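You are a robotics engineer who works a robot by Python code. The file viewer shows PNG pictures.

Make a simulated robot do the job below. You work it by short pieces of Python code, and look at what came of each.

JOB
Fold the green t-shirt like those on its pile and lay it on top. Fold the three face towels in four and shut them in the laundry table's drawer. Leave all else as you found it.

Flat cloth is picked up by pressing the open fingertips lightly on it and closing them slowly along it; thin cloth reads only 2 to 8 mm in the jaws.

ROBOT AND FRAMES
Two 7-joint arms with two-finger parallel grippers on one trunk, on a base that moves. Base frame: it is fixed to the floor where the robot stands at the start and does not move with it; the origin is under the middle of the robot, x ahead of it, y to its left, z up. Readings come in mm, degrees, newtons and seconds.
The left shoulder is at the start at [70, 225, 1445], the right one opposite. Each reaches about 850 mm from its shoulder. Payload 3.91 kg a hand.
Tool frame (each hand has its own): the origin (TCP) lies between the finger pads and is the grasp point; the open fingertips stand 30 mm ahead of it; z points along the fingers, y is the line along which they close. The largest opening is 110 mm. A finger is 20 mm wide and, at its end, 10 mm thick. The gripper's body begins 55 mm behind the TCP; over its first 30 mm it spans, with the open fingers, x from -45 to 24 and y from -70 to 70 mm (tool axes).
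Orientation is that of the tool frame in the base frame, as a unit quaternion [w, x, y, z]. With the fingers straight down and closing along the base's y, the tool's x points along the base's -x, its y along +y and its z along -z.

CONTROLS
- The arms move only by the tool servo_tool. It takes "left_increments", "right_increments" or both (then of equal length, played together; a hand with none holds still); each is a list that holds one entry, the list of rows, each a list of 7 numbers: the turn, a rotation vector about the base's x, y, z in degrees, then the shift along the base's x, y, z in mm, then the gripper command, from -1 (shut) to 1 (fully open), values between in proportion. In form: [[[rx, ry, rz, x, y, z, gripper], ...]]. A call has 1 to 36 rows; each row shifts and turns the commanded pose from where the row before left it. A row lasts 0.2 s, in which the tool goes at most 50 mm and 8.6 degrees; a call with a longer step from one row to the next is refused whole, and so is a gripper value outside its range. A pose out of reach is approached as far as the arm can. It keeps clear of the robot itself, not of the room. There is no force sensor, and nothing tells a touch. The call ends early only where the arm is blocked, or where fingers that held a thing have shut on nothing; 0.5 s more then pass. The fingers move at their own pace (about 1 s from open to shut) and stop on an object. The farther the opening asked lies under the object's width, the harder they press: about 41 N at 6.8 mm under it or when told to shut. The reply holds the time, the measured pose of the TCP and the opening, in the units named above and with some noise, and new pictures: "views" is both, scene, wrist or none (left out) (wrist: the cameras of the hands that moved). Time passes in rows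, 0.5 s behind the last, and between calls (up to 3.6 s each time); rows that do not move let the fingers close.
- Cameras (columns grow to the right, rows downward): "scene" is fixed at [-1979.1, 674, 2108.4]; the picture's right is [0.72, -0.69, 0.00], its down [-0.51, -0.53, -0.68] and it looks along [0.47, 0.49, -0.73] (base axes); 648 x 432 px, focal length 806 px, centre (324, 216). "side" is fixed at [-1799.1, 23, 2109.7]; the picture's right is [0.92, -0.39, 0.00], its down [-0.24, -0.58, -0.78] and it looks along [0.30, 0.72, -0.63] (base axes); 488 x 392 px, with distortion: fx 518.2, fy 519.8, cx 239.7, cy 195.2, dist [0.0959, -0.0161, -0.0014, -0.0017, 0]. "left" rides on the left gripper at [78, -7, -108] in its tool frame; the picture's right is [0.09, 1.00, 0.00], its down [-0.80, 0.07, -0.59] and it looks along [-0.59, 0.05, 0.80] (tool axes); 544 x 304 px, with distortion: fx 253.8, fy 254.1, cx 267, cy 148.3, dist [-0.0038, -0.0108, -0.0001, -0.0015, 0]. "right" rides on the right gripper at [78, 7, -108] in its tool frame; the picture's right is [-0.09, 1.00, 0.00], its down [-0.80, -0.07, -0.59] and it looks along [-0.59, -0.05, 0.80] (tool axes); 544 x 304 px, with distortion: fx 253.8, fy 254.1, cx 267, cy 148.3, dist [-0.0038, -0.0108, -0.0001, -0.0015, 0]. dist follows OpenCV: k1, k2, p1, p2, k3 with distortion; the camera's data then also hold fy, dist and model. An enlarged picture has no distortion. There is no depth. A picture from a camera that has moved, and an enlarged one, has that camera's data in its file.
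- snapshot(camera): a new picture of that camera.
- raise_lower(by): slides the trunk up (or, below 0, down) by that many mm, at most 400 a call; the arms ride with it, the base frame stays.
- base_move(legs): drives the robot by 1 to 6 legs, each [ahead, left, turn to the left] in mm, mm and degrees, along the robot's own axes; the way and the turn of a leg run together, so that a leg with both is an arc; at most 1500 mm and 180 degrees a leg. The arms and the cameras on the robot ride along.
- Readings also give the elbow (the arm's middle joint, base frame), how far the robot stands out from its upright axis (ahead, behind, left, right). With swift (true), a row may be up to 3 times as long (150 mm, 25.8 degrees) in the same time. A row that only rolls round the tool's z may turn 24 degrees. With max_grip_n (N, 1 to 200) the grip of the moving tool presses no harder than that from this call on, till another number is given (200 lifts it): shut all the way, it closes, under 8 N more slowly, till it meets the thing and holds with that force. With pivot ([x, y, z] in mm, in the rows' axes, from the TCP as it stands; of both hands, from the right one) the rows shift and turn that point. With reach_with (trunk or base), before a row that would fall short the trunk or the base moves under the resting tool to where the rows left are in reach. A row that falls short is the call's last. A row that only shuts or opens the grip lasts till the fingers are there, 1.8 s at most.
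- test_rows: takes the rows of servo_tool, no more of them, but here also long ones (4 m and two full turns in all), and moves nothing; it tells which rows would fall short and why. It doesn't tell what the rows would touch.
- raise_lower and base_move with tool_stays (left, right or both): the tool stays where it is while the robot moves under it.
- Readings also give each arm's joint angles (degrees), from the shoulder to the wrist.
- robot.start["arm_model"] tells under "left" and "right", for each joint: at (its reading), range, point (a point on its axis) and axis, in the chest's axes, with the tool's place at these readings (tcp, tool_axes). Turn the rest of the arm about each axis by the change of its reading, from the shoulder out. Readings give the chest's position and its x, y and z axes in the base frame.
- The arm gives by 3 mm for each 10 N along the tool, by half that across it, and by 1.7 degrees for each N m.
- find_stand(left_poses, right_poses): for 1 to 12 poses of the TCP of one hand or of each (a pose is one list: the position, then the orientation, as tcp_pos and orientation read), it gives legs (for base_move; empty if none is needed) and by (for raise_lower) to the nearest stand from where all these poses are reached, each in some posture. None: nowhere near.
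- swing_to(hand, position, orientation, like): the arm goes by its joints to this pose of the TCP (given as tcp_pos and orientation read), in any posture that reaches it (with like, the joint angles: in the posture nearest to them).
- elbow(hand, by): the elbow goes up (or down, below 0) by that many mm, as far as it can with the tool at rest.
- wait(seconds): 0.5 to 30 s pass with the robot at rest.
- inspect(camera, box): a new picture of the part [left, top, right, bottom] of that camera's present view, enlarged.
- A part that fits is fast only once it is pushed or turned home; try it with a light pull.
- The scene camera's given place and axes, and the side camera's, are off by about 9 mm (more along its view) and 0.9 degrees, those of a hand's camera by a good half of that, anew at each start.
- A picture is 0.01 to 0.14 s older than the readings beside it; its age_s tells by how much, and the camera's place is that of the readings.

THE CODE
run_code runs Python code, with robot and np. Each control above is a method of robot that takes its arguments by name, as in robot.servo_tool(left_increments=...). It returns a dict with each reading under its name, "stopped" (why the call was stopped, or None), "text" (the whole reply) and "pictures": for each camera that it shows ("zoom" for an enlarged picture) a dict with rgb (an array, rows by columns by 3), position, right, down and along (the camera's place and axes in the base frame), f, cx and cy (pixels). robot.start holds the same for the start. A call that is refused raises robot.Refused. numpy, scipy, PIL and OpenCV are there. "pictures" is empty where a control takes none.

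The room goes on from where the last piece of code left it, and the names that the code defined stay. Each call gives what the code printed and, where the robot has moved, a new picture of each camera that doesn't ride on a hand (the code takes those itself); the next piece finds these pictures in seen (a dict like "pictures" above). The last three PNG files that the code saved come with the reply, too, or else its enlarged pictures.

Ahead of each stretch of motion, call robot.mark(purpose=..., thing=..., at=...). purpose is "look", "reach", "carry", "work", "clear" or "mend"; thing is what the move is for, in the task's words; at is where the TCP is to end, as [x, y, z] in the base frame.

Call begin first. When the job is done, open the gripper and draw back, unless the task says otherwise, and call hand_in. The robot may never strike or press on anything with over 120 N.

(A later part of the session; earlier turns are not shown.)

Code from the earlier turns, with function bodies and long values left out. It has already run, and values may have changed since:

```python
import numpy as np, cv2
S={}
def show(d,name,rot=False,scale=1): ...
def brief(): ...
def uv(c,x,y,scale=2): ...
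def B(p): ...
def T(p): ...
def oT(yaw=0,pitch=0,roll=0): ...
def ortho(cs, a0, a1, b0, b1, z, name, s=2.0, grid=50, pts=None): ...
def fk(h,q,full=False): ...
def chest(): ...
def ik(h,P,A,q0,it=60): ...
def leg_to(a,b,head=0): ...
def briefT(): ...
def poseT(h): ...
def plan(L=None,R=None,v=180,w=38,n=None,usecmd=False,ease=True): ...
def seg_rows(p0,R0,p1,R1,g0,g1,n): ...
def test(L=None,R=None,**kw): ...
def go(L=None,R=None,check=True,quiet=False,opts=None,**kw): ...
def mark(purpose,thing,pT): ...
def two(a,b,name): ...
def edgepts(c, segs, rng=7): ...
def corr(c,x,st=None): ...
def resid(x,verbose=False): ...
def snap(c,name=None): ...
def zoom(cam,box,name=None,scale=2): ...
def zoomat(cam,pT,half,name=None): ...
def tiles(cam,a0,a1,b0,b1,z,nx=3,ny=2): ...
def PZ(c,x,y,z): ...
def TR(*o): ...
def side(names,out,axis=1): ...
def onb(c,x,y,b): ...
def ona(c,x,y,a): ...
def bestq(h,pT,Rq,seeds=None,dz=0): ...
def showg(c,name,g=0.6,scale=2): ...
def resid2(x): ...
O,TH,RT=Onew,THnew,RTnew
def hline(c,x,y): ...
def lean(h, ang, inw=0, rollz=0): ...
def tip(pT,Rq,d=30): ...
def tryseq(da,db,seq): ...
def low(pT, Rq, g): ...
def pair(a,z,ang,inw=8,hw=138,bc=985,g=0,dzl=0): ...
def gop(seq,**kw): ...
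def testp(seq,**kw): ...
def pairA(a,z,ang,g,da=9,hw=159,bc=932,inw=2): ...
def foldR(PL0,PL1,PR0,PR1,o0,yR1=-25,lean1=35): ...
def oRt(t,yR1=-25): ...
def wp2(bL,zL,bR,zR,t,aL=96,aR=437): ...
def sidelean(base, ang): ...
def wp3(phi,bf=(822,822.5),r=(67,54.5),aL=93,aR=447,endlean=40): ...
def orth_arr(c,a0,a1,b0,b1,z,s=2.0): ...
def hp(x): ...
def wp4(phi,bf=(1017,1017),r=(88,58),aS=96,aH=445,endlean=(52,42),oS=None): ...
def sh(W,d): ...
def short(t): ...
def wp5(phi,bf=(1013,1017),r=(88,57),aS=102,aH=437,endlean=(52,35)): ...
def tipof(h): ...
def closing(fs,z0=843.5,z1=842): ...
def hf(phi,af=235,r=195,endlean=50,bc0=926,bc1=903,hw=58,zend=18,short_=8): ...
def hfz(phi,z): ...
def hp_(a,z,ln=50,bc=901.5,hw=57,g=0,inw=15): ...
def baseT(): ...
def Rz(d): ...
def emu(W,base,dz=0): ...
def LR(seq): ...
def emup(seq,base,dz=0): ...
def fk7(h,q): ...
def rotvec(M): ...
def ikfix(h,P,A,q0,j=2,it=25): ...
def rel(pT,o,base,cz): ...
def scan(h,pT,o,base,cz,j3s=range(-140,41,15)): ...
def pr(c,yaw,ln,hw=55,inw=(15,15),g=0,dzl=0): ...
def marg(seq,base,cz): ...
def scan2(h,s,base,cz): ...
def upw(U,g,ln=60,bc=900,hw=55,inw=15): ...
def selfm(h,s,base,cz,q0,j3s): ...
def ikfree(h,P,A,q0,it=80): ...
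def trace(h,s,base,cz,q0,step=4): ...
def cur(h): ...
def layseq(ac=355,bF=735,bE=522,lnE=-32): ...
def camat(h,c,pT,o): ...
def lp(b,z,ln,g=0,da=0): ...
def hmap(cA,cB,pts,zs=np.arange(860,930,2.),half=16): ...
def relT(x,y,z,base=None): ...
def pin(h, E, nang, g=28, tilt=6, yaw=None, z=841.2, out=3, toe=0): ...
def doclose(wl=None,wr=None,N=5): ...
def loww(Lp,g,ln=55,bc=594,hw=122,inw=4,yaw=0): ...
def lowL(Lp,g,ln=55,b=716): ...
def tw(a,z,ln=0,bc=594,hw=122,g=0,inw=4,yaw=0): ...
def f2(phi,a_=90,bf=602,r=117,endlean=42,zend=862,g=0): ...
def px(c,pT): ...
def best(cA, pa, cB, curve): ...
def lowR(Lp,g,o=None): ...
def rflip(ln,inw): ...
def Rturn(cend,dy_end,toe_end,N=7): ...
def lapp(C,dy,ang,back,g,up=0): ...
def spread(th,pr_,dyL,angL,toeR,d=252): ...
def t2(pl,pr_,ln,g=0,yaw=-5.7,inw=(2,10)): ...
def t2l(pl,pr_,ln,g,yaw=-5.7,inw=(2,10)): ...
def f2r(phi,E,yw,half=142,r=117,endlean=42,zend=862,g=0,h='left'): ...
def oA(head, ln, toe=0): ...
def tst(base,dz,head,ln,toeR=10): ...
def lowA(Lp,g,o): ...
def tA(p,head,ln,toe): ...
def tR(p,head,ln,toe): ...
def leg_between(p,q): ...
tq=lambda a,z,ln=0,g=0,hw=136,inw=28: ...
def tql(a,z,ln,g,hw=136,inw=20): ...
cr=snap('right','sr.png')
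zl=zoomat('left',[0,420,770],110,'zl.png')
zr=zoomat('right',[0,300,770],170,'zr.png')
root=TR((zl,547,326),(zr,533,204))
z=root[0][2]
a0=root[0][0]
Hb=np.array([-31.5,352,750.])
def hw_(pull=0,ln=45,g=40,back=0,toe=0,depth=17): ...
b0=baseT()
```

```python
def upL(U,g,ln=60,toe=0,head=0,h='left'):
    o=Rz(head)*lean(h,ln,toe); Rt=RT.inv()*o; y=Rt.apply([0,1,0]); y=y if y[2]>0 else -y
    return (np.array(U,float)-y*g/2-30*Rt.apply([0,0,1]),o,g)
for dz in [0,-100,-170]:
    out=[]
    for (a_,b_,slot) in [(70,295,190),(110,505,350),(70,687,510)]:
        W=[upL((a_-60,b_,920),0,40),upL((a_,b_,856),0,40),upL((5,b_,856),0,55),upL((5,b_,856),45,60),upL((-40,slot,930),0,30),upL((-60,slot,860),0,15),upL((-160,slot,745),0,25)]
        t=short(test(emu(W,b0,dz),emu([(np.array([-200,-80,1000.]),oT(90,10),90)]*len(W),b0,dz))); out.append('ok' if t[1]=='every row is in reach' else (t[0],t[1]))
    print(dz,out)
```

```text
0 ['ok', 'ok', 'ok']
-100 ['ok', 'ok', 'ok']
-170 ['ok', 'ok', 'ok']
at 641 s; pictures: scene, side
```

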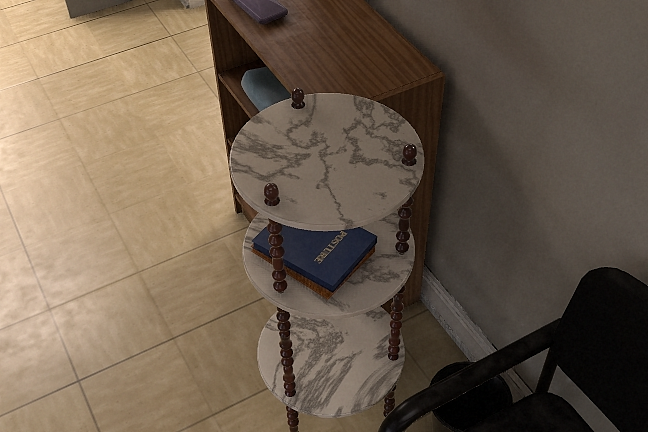

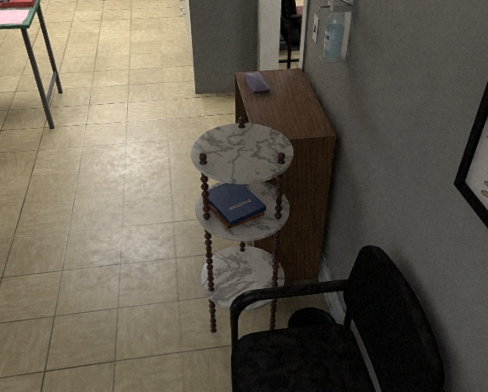

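```python
LN=50
mark('reach','drawer',hw_(0,LN,40,0,0)[0])
Ro=(np.array([-150,-20,1000.]),oT(90,8),100)
go([(np.array([-160,430,900.]),lean('left',LN*0.7,0),60),hw_(0,LN,40,65,0)],[Ro,Ro])
cl=snap('left','sl.png'); cr=snap('right','sr.png')
print(px(cl,[8.6,416.2,750.1]),px(cl,[8,275.7,750.1]),px(cl,Hb))
```

```text
left [-89.5 352.  799.9] z [ 0.76  0.   -0.65] y [ 0.65 -0.    0.76] gap 39.5 J [42.1, 17.6, -124.8, 61.8, 25.4, -49.1, 15.0] elb [-300.  551. 1212.]
right [-149.6  -21.7  999.8] z [-0.    0.14 -0.99] y [-1.  0.  0.] gap 100.8 J [56.2, 63.2, -81.2, 102.5, -66.6, -12.3, 33.4] elb [-362. -233. 1353.]
t 644.4 base [-561.  254.] -0.4 chest z 1435.0 stopped None
(np.float64(463.0), np.float64(628.0)) (np.float64(513.0), np.float64(316.0)) (np.float64(548.0), np.float64(434.0))
at 644 s; pictures: scene, side, sl.png, sr.png
```

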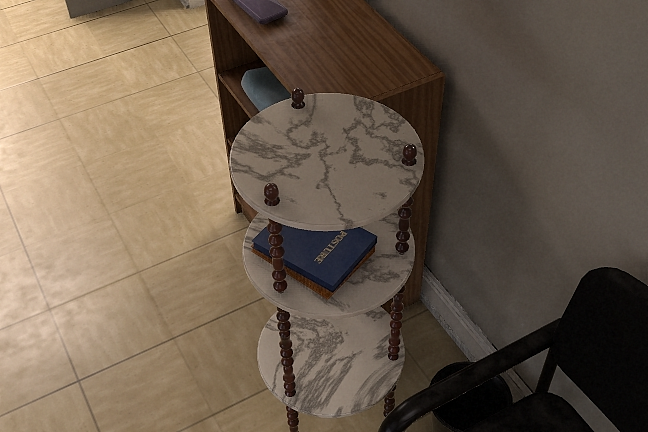

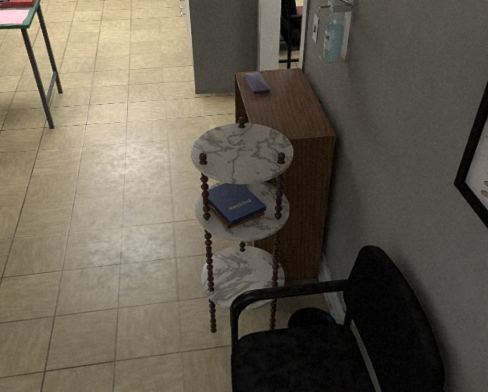

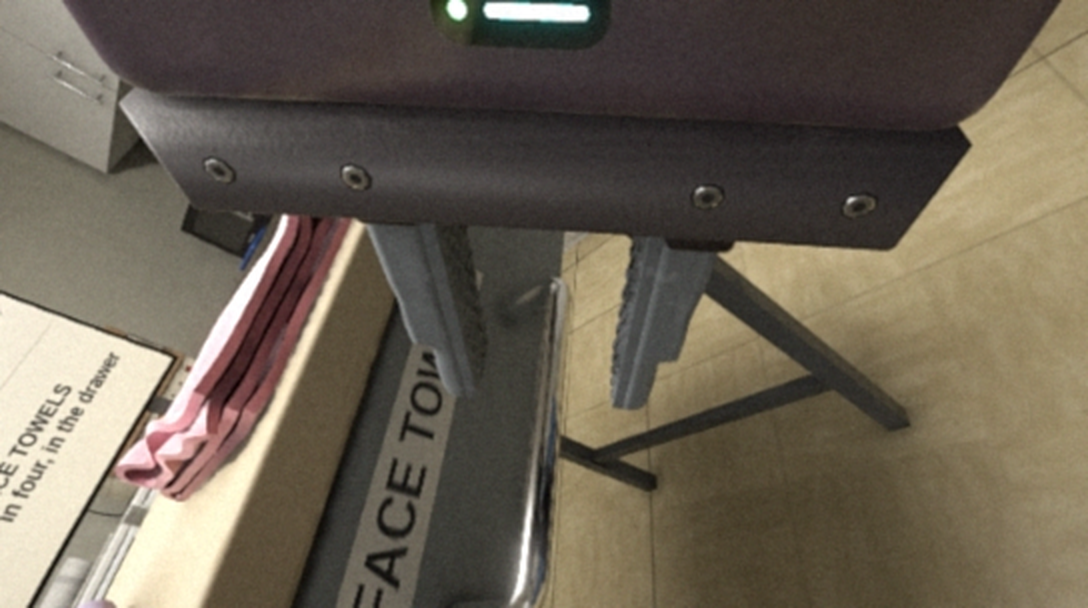

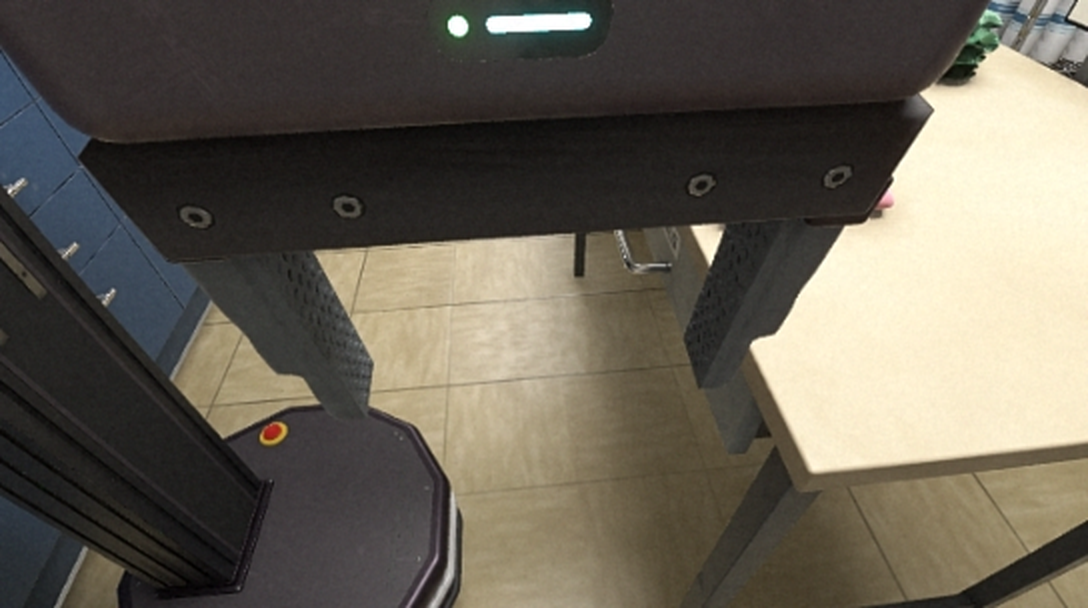

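```python
print(ona(cr,728,453,8.6),ona(cr,742,400,8.6))
go([hw_(0,LN,40,0,0,depth=19)],None,v=90,usecmd=True,quiet=True)
g0=hw_(0,LN,0,0,0,depth=19)
go([g0],None,n=[1],usecmd=True,ease=False,opts={'max_grip_n':22})
mark('work','drawer',hw_(200,LN,0,0,0,depth=19)[0])
go([hw_(200,LN,0,0,0,depth=19)],None,v=100,usecmd=True)
cl=snap('left','sl.png'); cr=snap('right','sr.png')
```

```text
[  8.6  77.2 720.3] [  8.6  88.3 779.6]
left [-36.9 351.4 757.3] z [ 0.77  0.   -0.64] y [0.64 0.01 0.77] gap 11.8 J [35.2, 4.8, -119.9, 31.5, 18.4, -33.9, 21.2] elb [-322.  483. 1184.]
right [-149.4  -21.6  999.7] z [-0.    0.14 -0.99] y [-1.  0.  0.] gap 100.8 J [56.2, 63.2, -81.2, 102.5, -66.6, -12.3, 33.5] elb [-362. -233. 1353.]
t 648.2 base [-560.  254.] -0.4 chest z 1435.1 stopped None
left [-238.3  351.3  757.3] z [ 0.77  0.   -0.64] y [0.64 0.   0.77] gap 11.8 J [22.1, 15.5, -125.0, 56.6, 52.5, -49.1, -3.5] elb [-387.  540. 1158.]
right [-150.2  -21.8 1000. ] z [-0.    0.14 -0.99] y [-1.  0.  0.] gap 100.8 J [56.3, 63.2, -81.1, 102.5, -66.7, -12.2, 33.5] elb [-362. -233. 1352.]
t 650.6 base [-561.  254.] -0.4 chest z 1434.3 stopped None
at 651 s; pictures: scene, side, sl.png, sr.png
```

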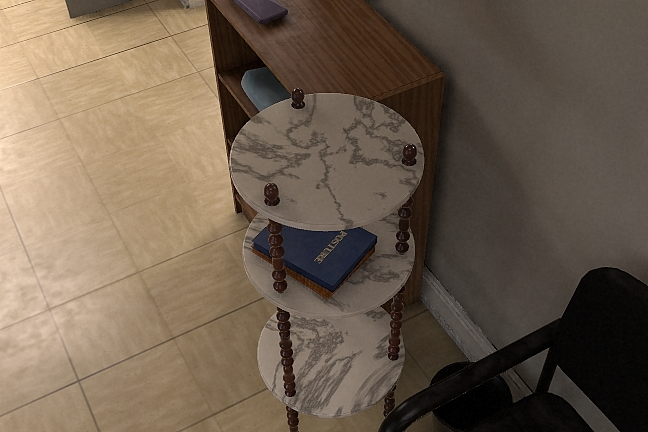

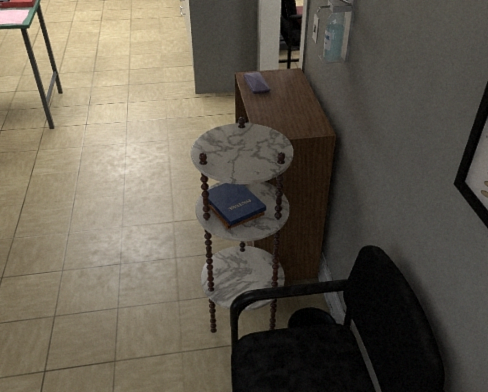

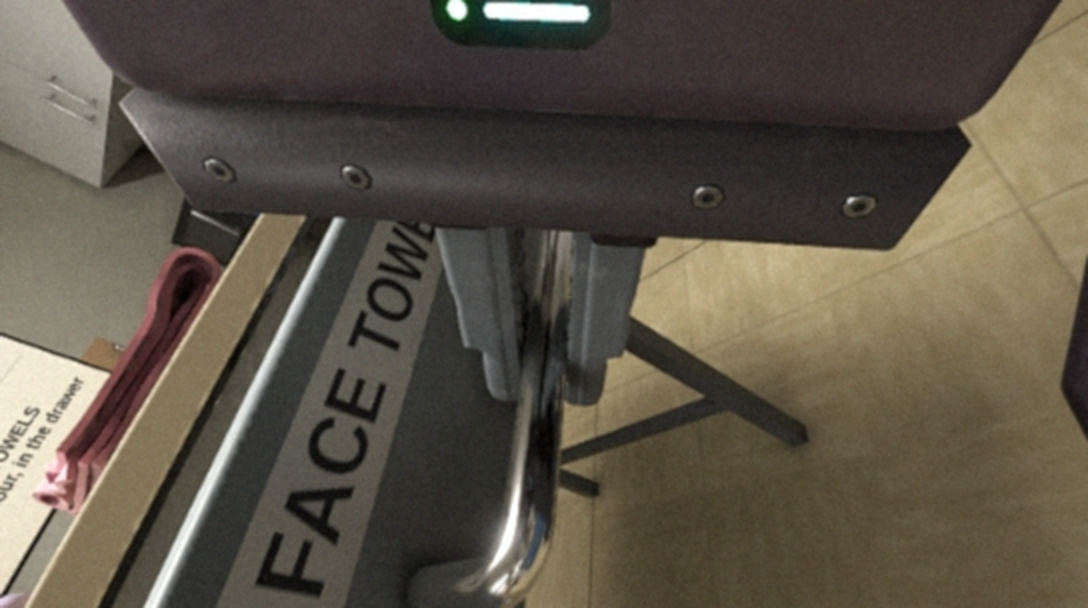

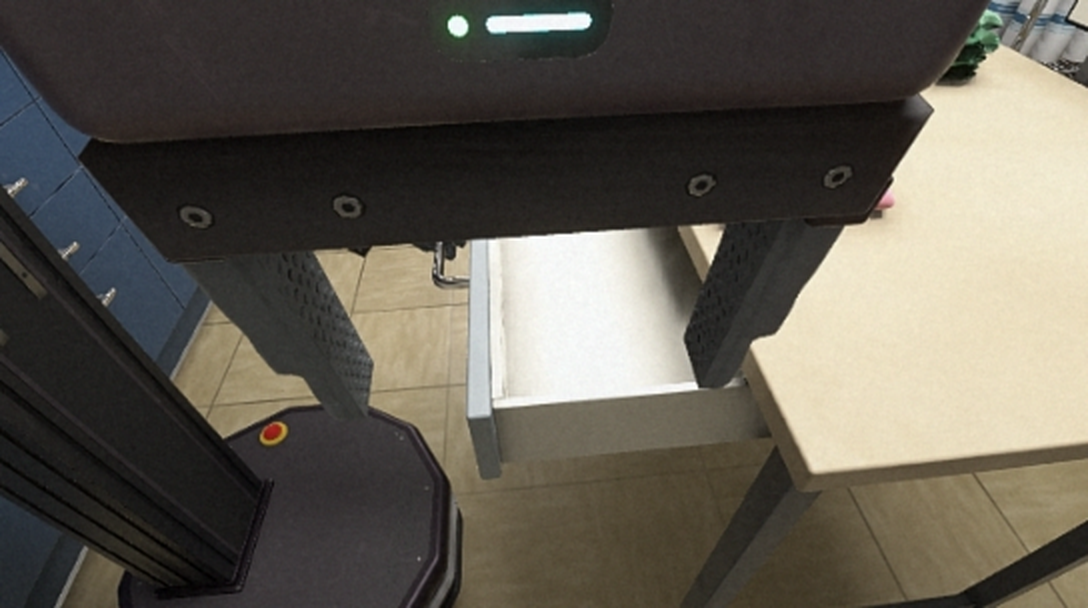

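```python
mark('work','drawer',hw_(330,LN,0,0,0,depth=19)[0])
for pull in [260,300]:
    tgt=hw_(pull,LN,0,0,0,depth=19); go([tgt],None,v=60,usecmd=True,quiet=True)
    p,_=poseT('left'); print(pull,(p-tgt[0]).round(1),S['left_finger_gap'],S.get('stopped'))
    if p[0]-tgt[0][0]>3 or S['left_finger_gap']<9: break
cl=snap('left','sl.png'); cr=snap('right','sr.png')
```

```text
260 [12.9 -0.7  0.3] 11.8 None
at 652 s; pictures: scene, side, sl.png, sr.png
```

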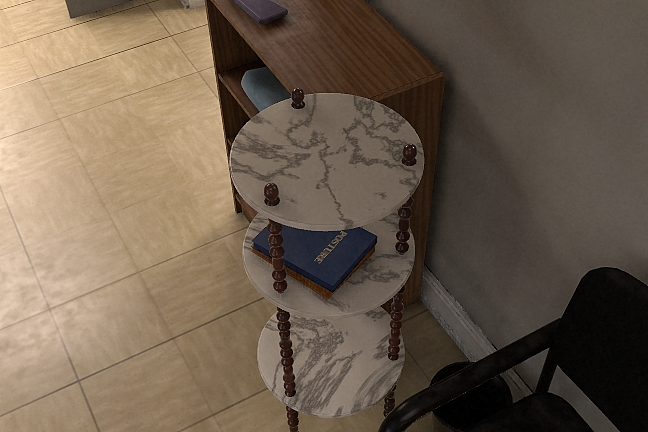

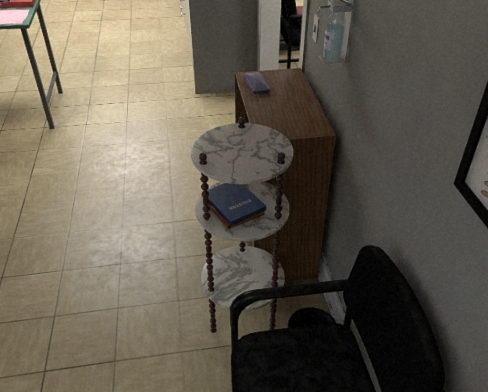

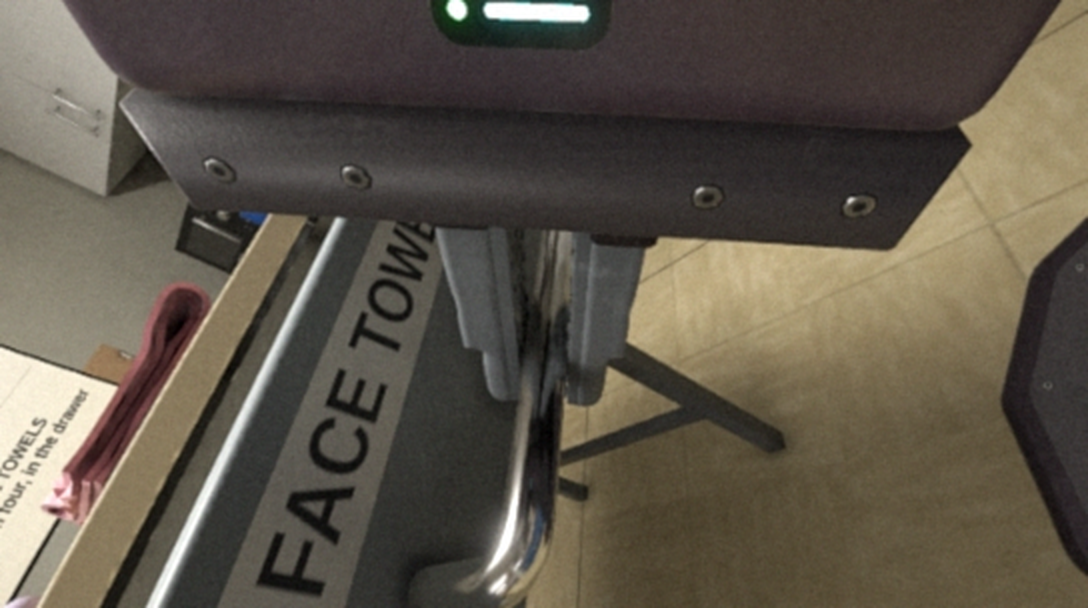

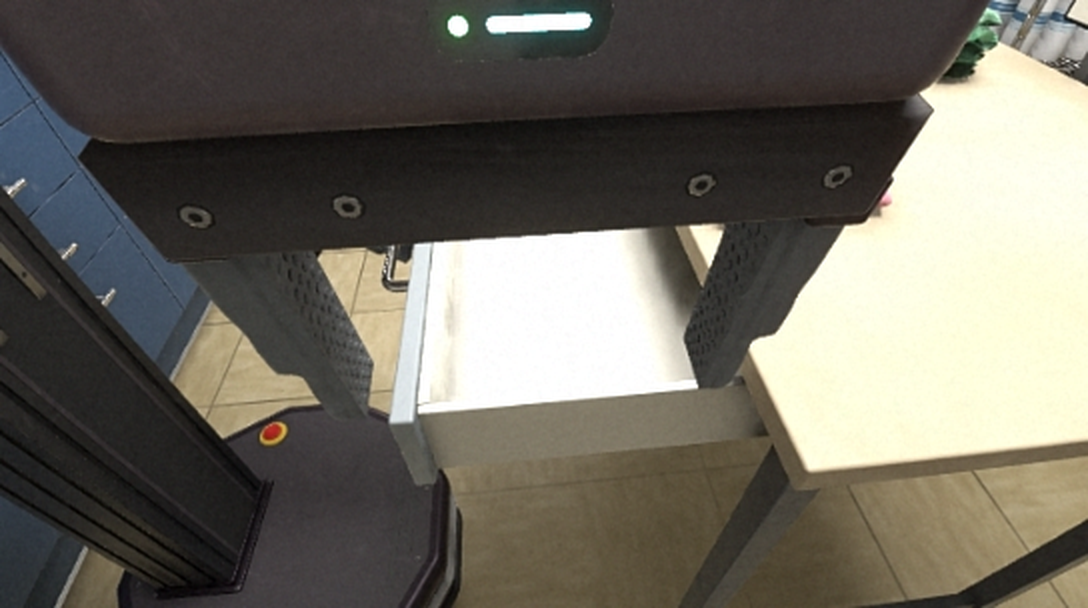

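```python
go([hw_(243,LN,0,0,0,depth=19)],None,v=80,usecmd=True)
mark('clear','drawer',[-300,430,930])
go([hw_(243,LN,36,0,0,depth=19)],None,n=[1],usecmd=True,ease=False,quiet=True,opts={'max_grip_n':200})
W=[hw_(243,LN,36,45,0,depth=19),(np.array([-320,380,880.]),lean('left',35,0),60),(np.array([-130,560,1010.]),lean('left',10,4),95)]
print(short(test(W,None)))
go(W,None,usecmd=True)
cl=snap('left','sl.png'); cr=snap('right','sr.png')
```

```text
left [-287.   351.3  757.4] z [ 0.77  0.   -0.64] y [0.64 0.01 0.77] gap 11.8 J [15.7, 15.5, -123.4, 56.1, 60.5, -47.3, -10.4] elb [-418.  540. 1149.]
right [-151.5  -21.6 1000.3] z [ 0.    0.14 -0.99] y [-1.  0. -0.] gap 100.8 J [56.2, 63.1, -81.2, 102.3, -66.7, -12.2, 33.4] elb [-361. -232. 1352.]
t 652.7 base [-561.  254.] -0.4 chest z 1434.6 stopped None
(14, 'every row is in reach')
left [-128.7  560.2 1009.4] z [ 0.17 -0.07 -0.98] y [0.98 0.   0.17] gap 95.2 J [45.9, 69.7, -70.1, 106.3, -60.6, -21.0, 26.7] elb [-394.  751. 1356.]
right [-149.1  -20.3 1000. ] z [ 0.    0.14 -0.99] y [-1.  0.  0.] gap 100.8 J [56.2, 63.2, -81.2, 102.5, -66.5, -12.3, 33.4] elb [-362. -233. 1353.]
t 657.0 base [-561.  254.] -0.4 chest z 1435.3 stopped None
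at 657 s; pictures: scene, side, sl.png, sr.png
```

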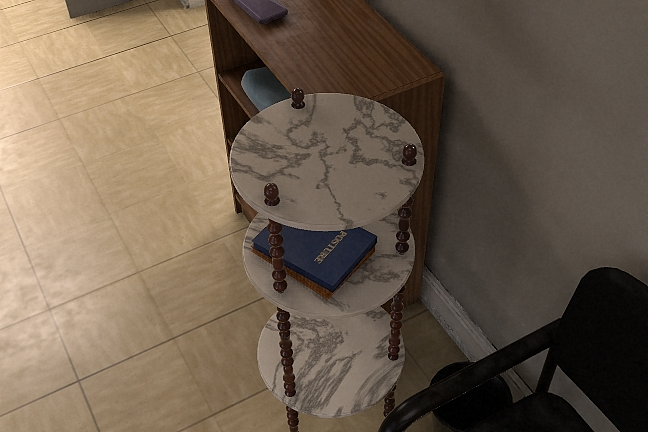

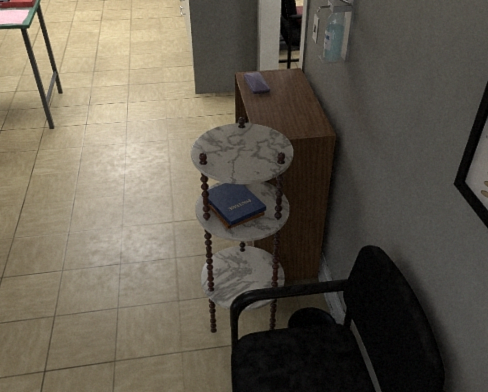

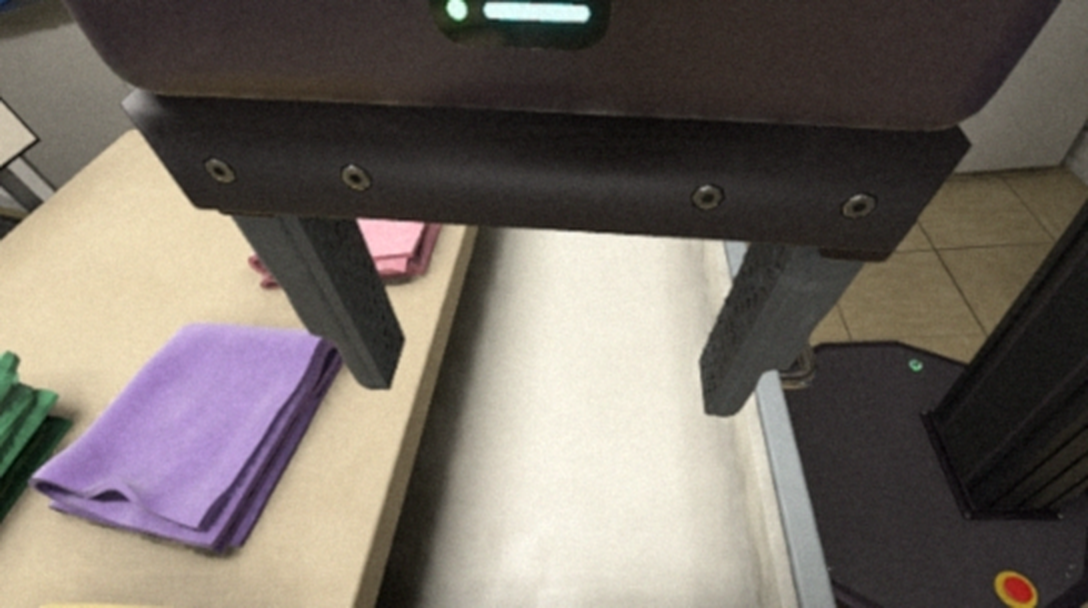

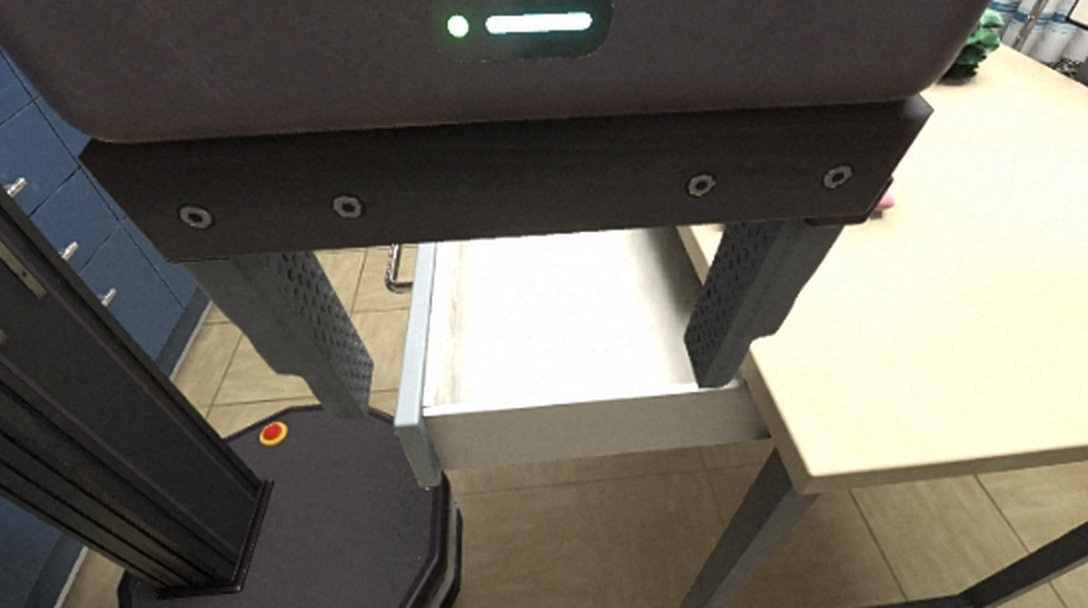

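```python
dl,dr=cl,cr
z1=zoom('right',[360,330,800,520],'zr.png'); z2=zoom('left',[620,380,1000,608],'zl.png')
af=8.6-245
print('front outer top R',ona(dr,396,426,af),'bottom',ona(dr,419,488,af))
print('front top L',ona(dl,790,400,af),ona(dl,832,600,af))
```

```text
front outer top R [-236.4   70.   815.6] bottom [-236.4   64.9  737.8]
front top L [-236.4  481.   832.1] [-236.4  583.6  820.3]
at 657 s; pictures: zr.png, zl.png
```

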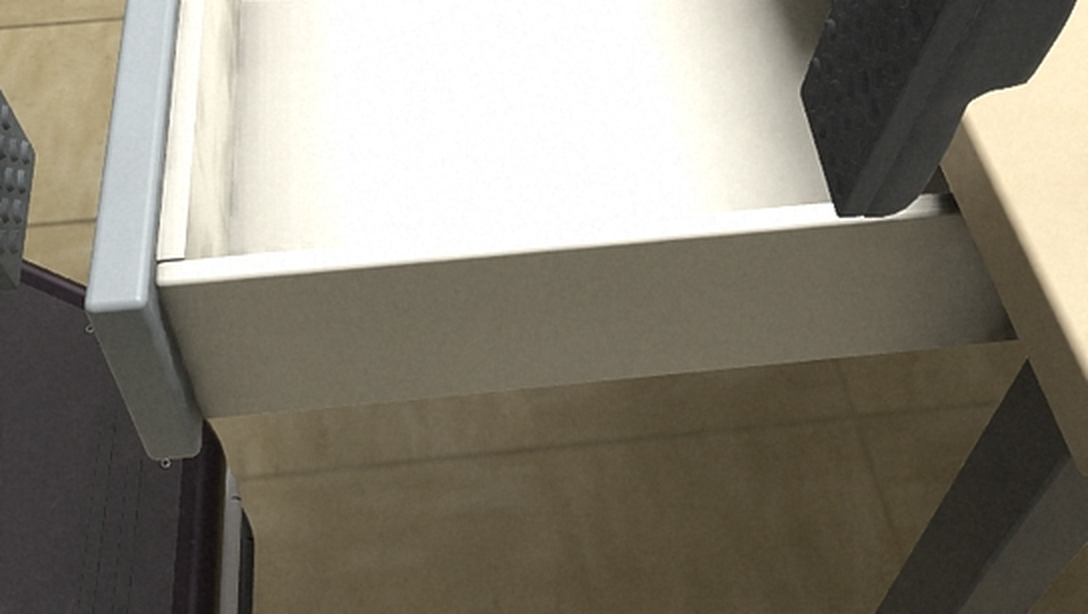

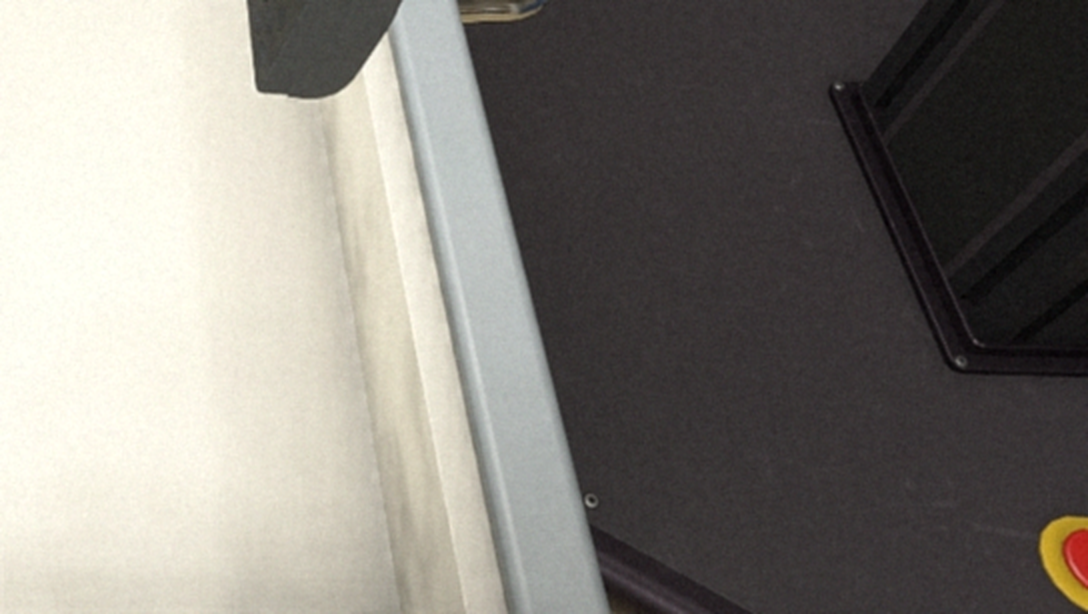

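```python
bp=77
t_o=onb(z1,87,308,bp); t_i=onb(z1,146,308,bp); b_o=onb(z1,150,460,bp); b_i=onb(z1,200,456,bp); print(t_o,t_i,b_o,b_i)
for bw in [85,90,95]:
    print(bw,'wall top outer',onb(z1,160,287,bw),onb(z1,955,212,bw),'bottom',onb(z1,205,420,bw),onb(z1,1015,338,bw))
for zt in [785,792,800]:
    print(zt,'inner',PZ(z1,186,258,zt),PZ(z1,158,260,zt),PZ(z1,800,207,zt),'L',PZ(z2,372,130,zt),PZ(z2,460,600,zt))
for zf in [725,732,740]:
    print(zf,'floor line',PZ(z1,230,250,zf),PZ(z1,241,20,zf),'L',PZ(z2,325,130,zf),PZ(z2,400,600,zf))
print('table edge',PZ(dl,478,228,840),PZ(dl,356,600,840),PZ(dr,752,347,840),PZ(dr,810,472,840))
```

```text
[-240.7   77.   806.4] [-225.5   77.   803.9] [-241.3   77.   716.3] [-225.5   77.   715.7]
85 wall top outer [-222.9   85.   801.4] [  3.   85.  804.2] bottom [-223.1   85.   723.9] [ 44.4  85.  727.7]
90 wall top outer [-224.7   90.   793.9] [  6.9  90.  796.8] bottom [-224.9   90.   714.5] [ 49.3  90.  718.4]
95 wall top outer [-226.5   95.   786.4] [ 10.8  95.  789.4] bottom [-226.7   95.   705. ] [ 54.3  95.  709. ]
785 inner [-219.9  105.3  785. ] [-228.1  105.5  785. ] [-33.4 104.6 785. ] L [-218.7  474.4  785. ] [-219.2  579.6  785. ]
792 inner [-218.4  100.4  792. ] [-226.4  100.6  792. ] [-36.   99.8 792. ] L [-217.4  478.1  792. ] [-217.8  581.   792. ]
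800 inner [-216.6   94.8  800. ] [-224.5   95.   800. ] [-39.   94.2 800. ] L [-215.8  482.3  800. ] [-216.2  582.7  800. ]
725 floor line [-217.5  149.   725. ] [-217.6  264.8  725. ] L [-216.9  442.7  725. ] [-217.2  568.1  725. ]
732 floor line [-216.3  144.1  732. ] [-216.4  257.8  732. ] L [-215.8  446.4  732. ] [-216.   569.5  732. ]
740 floor line [-214.9  138.4  740. ] [-215.   249.7  740. ] L [-214.5  450.6  740. ] [-214.8  571.1  740. ]
table edge [-14.7 309.7 840. ] [ -3.1 599.4 840. ] [1.0e-01 9.1e+01 8.4e+02] [ -1.5   2.  840. ]
at 657 s; pictures: none, as the robot has not moved
```

```python
ZP=854
def scoop_path(b_,ap,head=0,b_end=None,a_end=2):
    b_end=b_ if b_end is None else b_end
    def U(a_): f=(ap-a_)/(ap-a_end); return (a_,b_+(b_end-b_)*f,ZP)
    def hh(a_): return head*(a_-a_end)/(ap-a_end)
    if ap>75: st=[(ap,104,6),(80,104,12),(55,90,28),(28,66,45),(a_end,44,60)]
    else: st=[(ap,88,30),(28,66,45),(a_end,44,60)]
    pre=[upL(np.array(U(ap))+[-4,0,dz],st[0][1],st[0][2],head=head) for dz in (60,20)]
    drag=[upL(U(a_),g,ln,head=hh(a_)) for a_,g,ln in st]
    return pre,drag
def layp(dirn,bfar,ac,s,z,ln,g=0):
    o=Rz(dirn)*lean('left',ln,0); sg=1 if dirn<0 else -1
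    return (tip([ac,bfar+sg*s,z],o),o,g)
def lay_path(dirn,bfar,ac=-128):
    return [layp(dirn,bfar,ac,s,z,ln) for s,z,ln in [(12,900,14),(16,846,16),(48,820,22),(86,784,30),(110,756,36),(119,745,38)]]
def carry_path(b_,dirn,bfar,ac=-128):
    o1=lean('left',45,0); o2=lean('left',22,0); o3=Rz(dirn*0.5)*lean('left',14,0)
    e=lay_path(dirn,bfar,ac)[0]; sg=1 if dirn<0 else -1
    return [(tip([8,b_,900],o1),o1,0),(tip([15,b_,985],o2),o2,0),(tip([-75,(b_+bfar+sg*12)/2,985],o3),o3,0),layp(dirn,bfar,ac,12,955,14)]
Ro=(np.array([-150,-20,1000.]),oT(90,8),100)
for nm,b_,ap,head,dirn,bfar in [('yellow',687,50,0,90,588),('purple',505,101,-7,-90,268),('purple+',505,101,-7,90,420),('pink',295,55,0,-90,106)]:
    pre,drag=scoop_path(b_,ap,head)
    for dz in [0,-100]:
        t1=short(test(emu(pre+drag,baseT(),dz),None))
        W=[drag[-1]]+carry_path(b_,dirn,bfar)+lay_path(dirn,bfar)
        t2_=short(test(emu(W,baseT(),dz),emu([(np.array([-150,-110,1000.]),oT(90,14),100)]*len(W),baseT(),dz)))
        print(nm,dz,t1,t2_)
```

```text
yellow 0 (13, 'every row is in reach') (38, 'every row is in reach')
yellow -100 (12, 'every row is in reach') (38, 'every row is in reach')
purple 0 (18, 'every row is in reach') (38, 'every row is in reach')
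purple -100 (18, 'every row is in reach') (38, 'every row is in reach')
purple+ 0 (18, 'every row is in reach') (38, [('left', '28, 29, 30', 'the arm would meet the', '21.0')])
purple+ -100 (18, 'every row is in reach') (38, [('left', '29, 30', 'the arm would meet the', '26.0')])
pink 0 (16, 'every row is in reach') (40, 'every row is in reach')
pink -100 (16, 'every row is in reach') (39, 'every row is in reach')
at 657 s; pictures: scene, side
```

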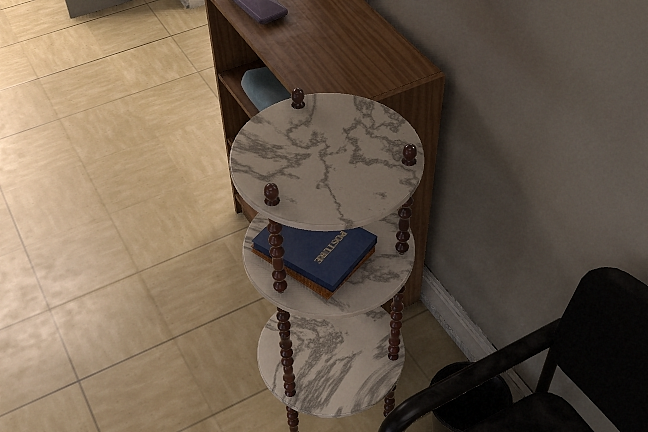

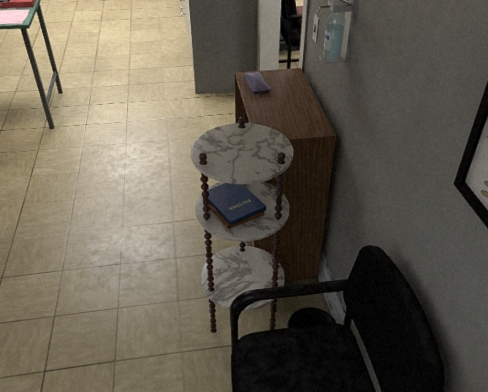

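```python
pre,drag=scoop_path(687,50,0)
Ro=(np.array([-120,-70,1000.]),oT(90,31),100)
mark('reach','yellow face towel',drag[0][0])
Wl=[upL((30,735,960),90,20)]
go(Wl,[Ro])
cl=snap('left','sl.png'); cr=snap('right','sr.png')
ortho([cl],-240,240,480,820,858,'ol.png'); show(cl,'sl.png',True,2)
```

```text
left [-23.2 734.3 972.7] z [ 0.34 -0.   -0.94] y [0.94 0.   0.34] gap 89.2 J [46.3, 65.3, -69.2, 69.7, -45.2, -8.1, -3.6] elb [-378.  741. 1342.]
right [-120.2  -70.8  999.8] z [-0.    0.51 -0.86] y [-1.  0.  0.] gap 100.8 J [52.3, 67.6, -77.9, 84.3, -58.5, 19.0, 12.8] elb [-383. -244. 1358.]
t 659.8 base [-561.  254.] -0.4 chest z 1435.3 stopped None
at 660 s; pictures: scene, side, sr.png, ol.png, sl.png
```

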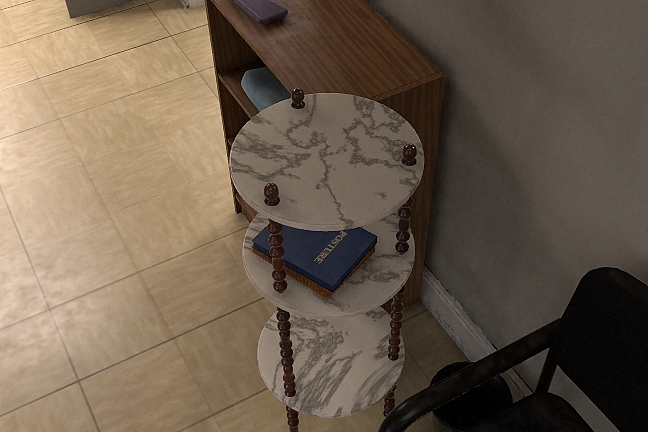

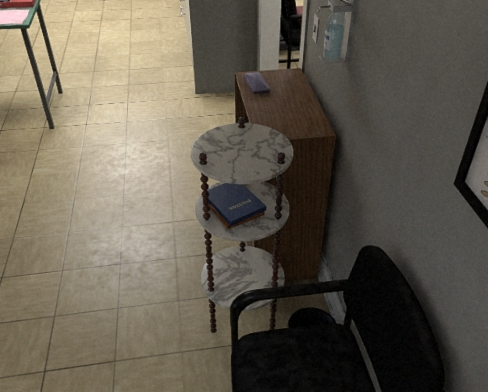

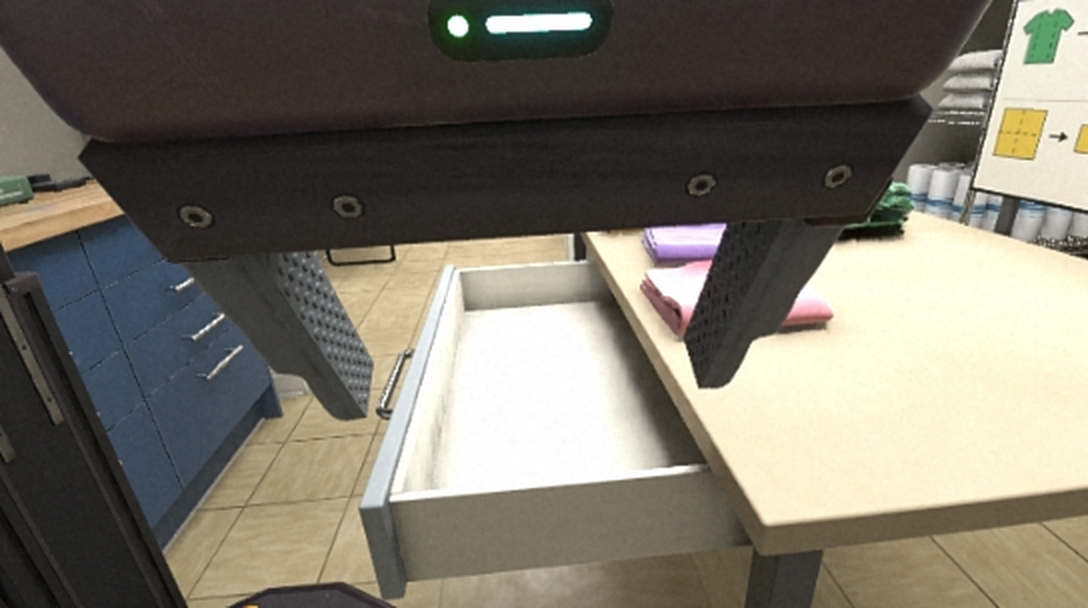

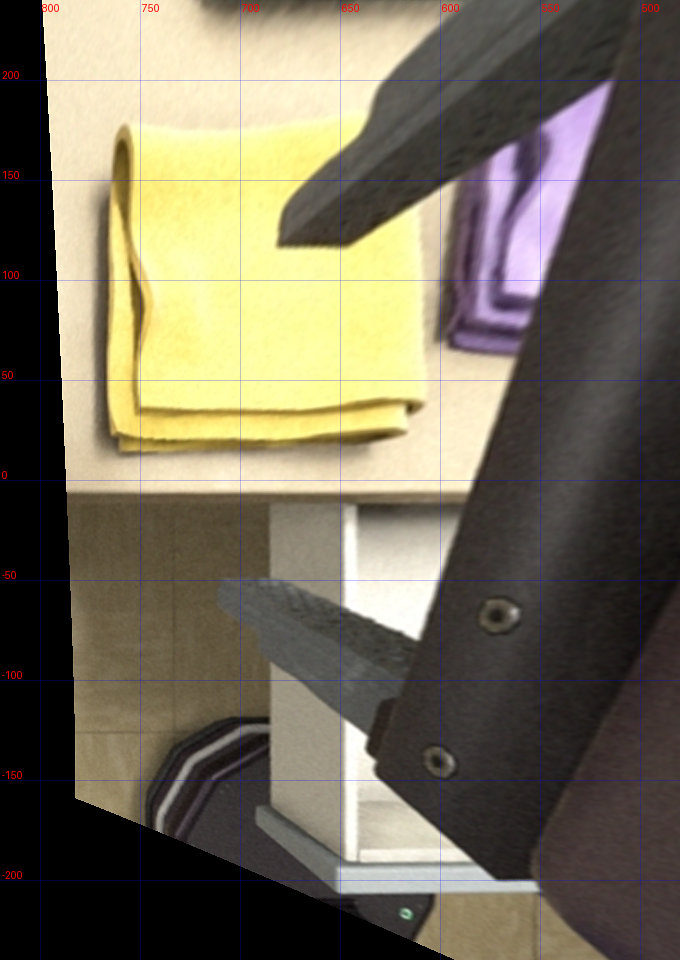

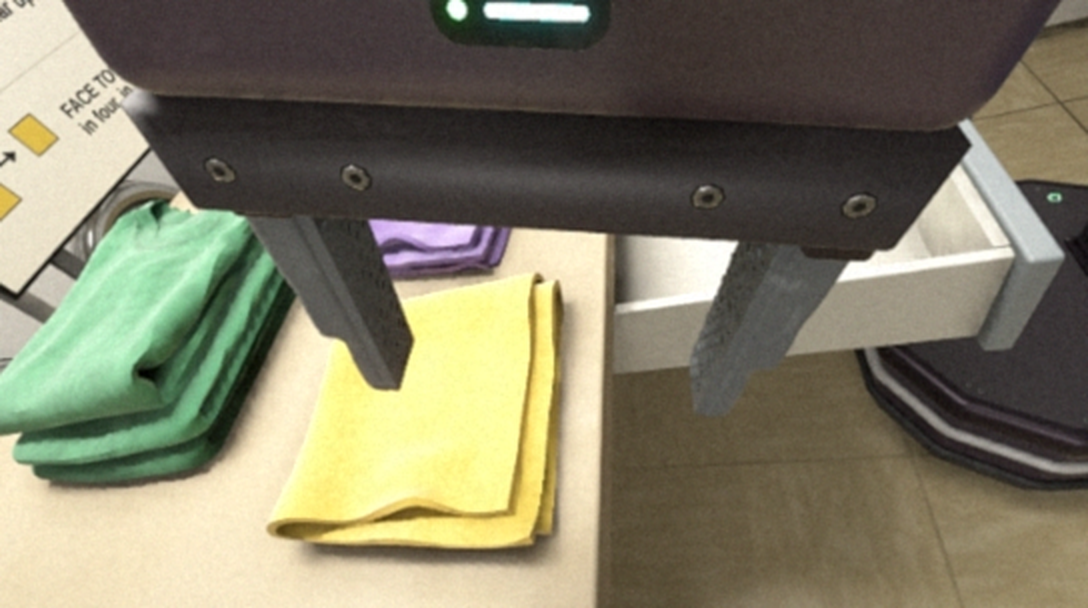

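```python
z1=zoom('left',[860,180,1088,370],'zl.png'); z2=zoom('right',[420,240,640,340],'zr.png')
print(TR((cl,1062,258),(cr,445,267)),TR((cl,995,247),(cr,461,269)))
print('edge',PZ(cl,606,300,839),PZ(cl,600,560,839))
```

```text
(array([-240.3,  611.3,  804.3]), [0.8, 0.8]) (array([-214.2,  597.6,  804. ]), [0.3, 0.3])
edge [ -1.9 622.4 839. ] [ -2.3 766.6 839. ]
at 660 s; pictures: zl.png, zr.png
```

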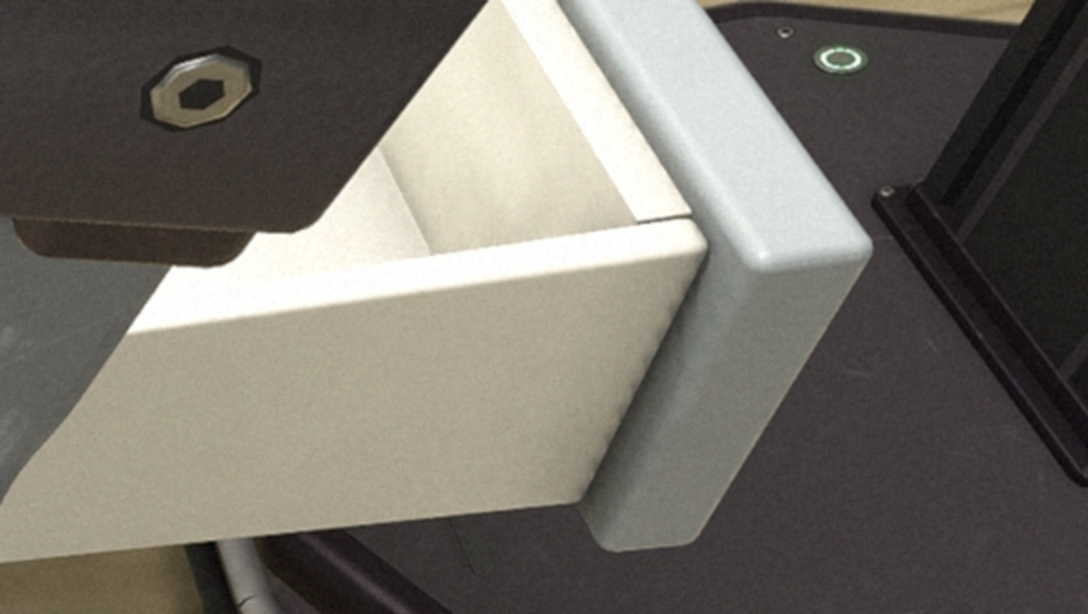

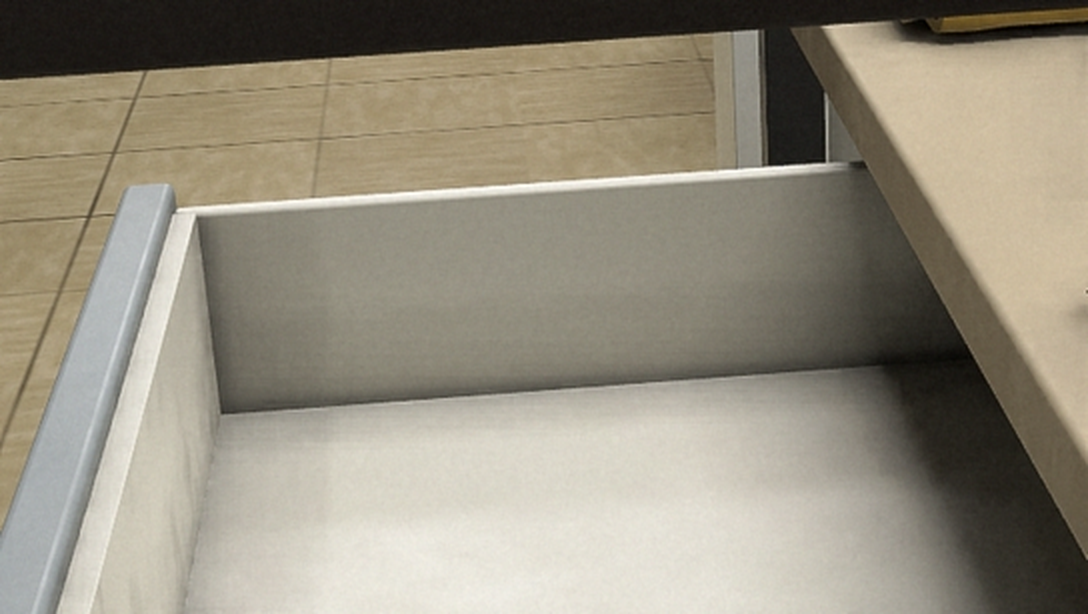

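```python
c_,e=TR((z1,637,222),(z2,197,216)); print(c_,e,'floor',onb(z2,221,414,c_[1]),onb(z2,880,365,c_[1]))
pre,drag=scoop_path(687,59,0,a_end=0)
go(pre[1:],None,v=110,usecmd=True,quiet=True)
go(drag[:1],None,v=40,usecmd=True)
zl=zoomat('left',[30,690,850],85,'zl.png')
```

```text
[-216.5  595.1  802. ] [1.5, 1.5] floor [-217.8  595.1  732.5] [  6.7 595.1 733.1]
left [  5.2 686.6 858. ] z [ 0.5   0.   -0.87] y [0.87 0.   0.5 ] gap 89.2 J [38.6, 49.0, -75.0, 52.8, -19.7, -6.1, -8.0] elb [-350.  689. 1273.]
right [-120.5  -71.2  999.7] z [-0.    0.51 -0.86] y [-1.  0.  0.] gap 100.8 J [52.4, 67.7, -77.8, 84.4, -58.6, 19.0, 12.9] elb [-383. -244. 1357.]
t 662.4 base [-561.  254.] -0.4 chest z 1434.1 stopped None
at 662 s; pictures: scene, side, zl.png
```

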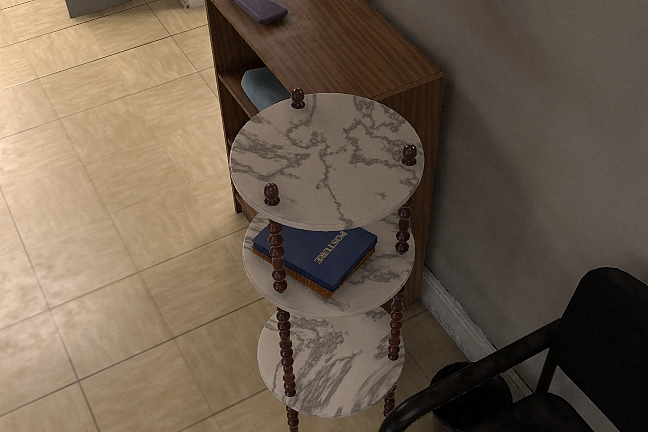

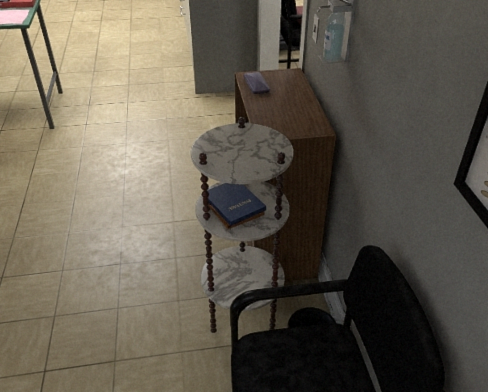

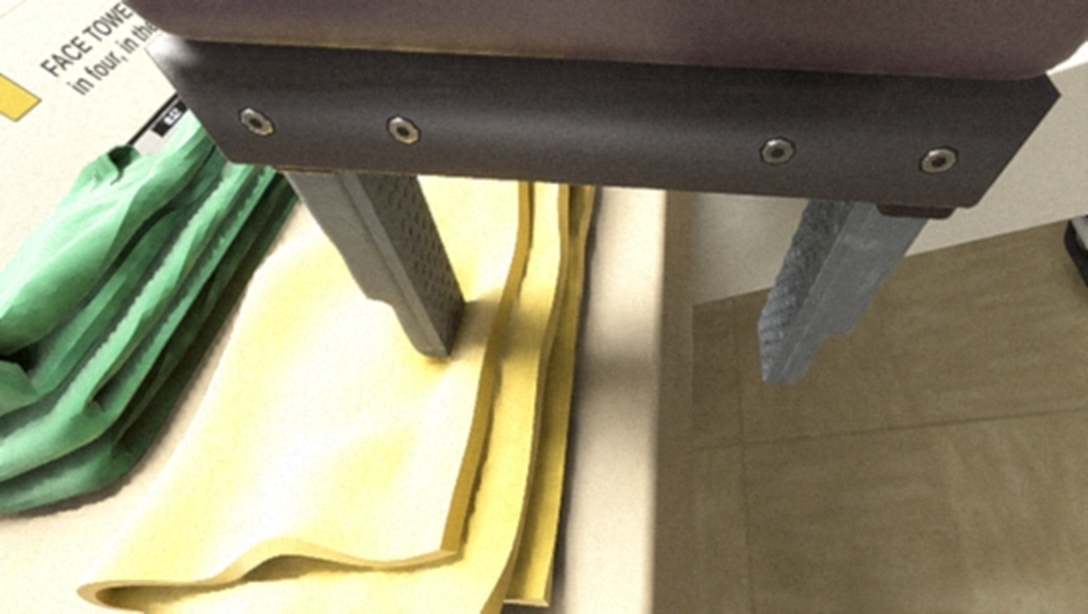

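```python
ZP=852.5; ZF=731
pre,drag=scoop_path(687,59,0,a_end=1)
mark('work','yellow face towel',drag[-1][0])
go(drag[:1],None,v=30,usecmd=True,quiet=True)
mid=[upL((44,687,ZP),78,37),drag[1],upL((14,687,ZP),55,53),drag[2]]
go(mid,None,v=45,w=22,usecmd=True)
zl=zoomat('left',[-5,690,845],75,'zl.png'); zr=zoomat('right',[0,660,840],90,'zr.png')
```

```text
left [-37.4 685.9 849. ] z [ 0.87  0.01 -0.5 ] y [0.5  0.   0.87] gap 44.8 J [17.6, 47.4, -72.7, 52.8, 29.1, 1.7, -11.9] elb [-415.  684. 1229.]
right [-120.4  -71.3  999.8] z [-0.    0.51 -0.86] y [-1.  0.  0.] gap 100.8 J [52.5, 67.5, -77.9, 84.3, -58.7, 19.0, 12.9] elb [-383. -244. 1357.]
t 664.9 base [-561.  254.] -0.4 chest z 1434.1 stopped None
at 665 s; pictures: scene, side, zl.png, zr.png
```

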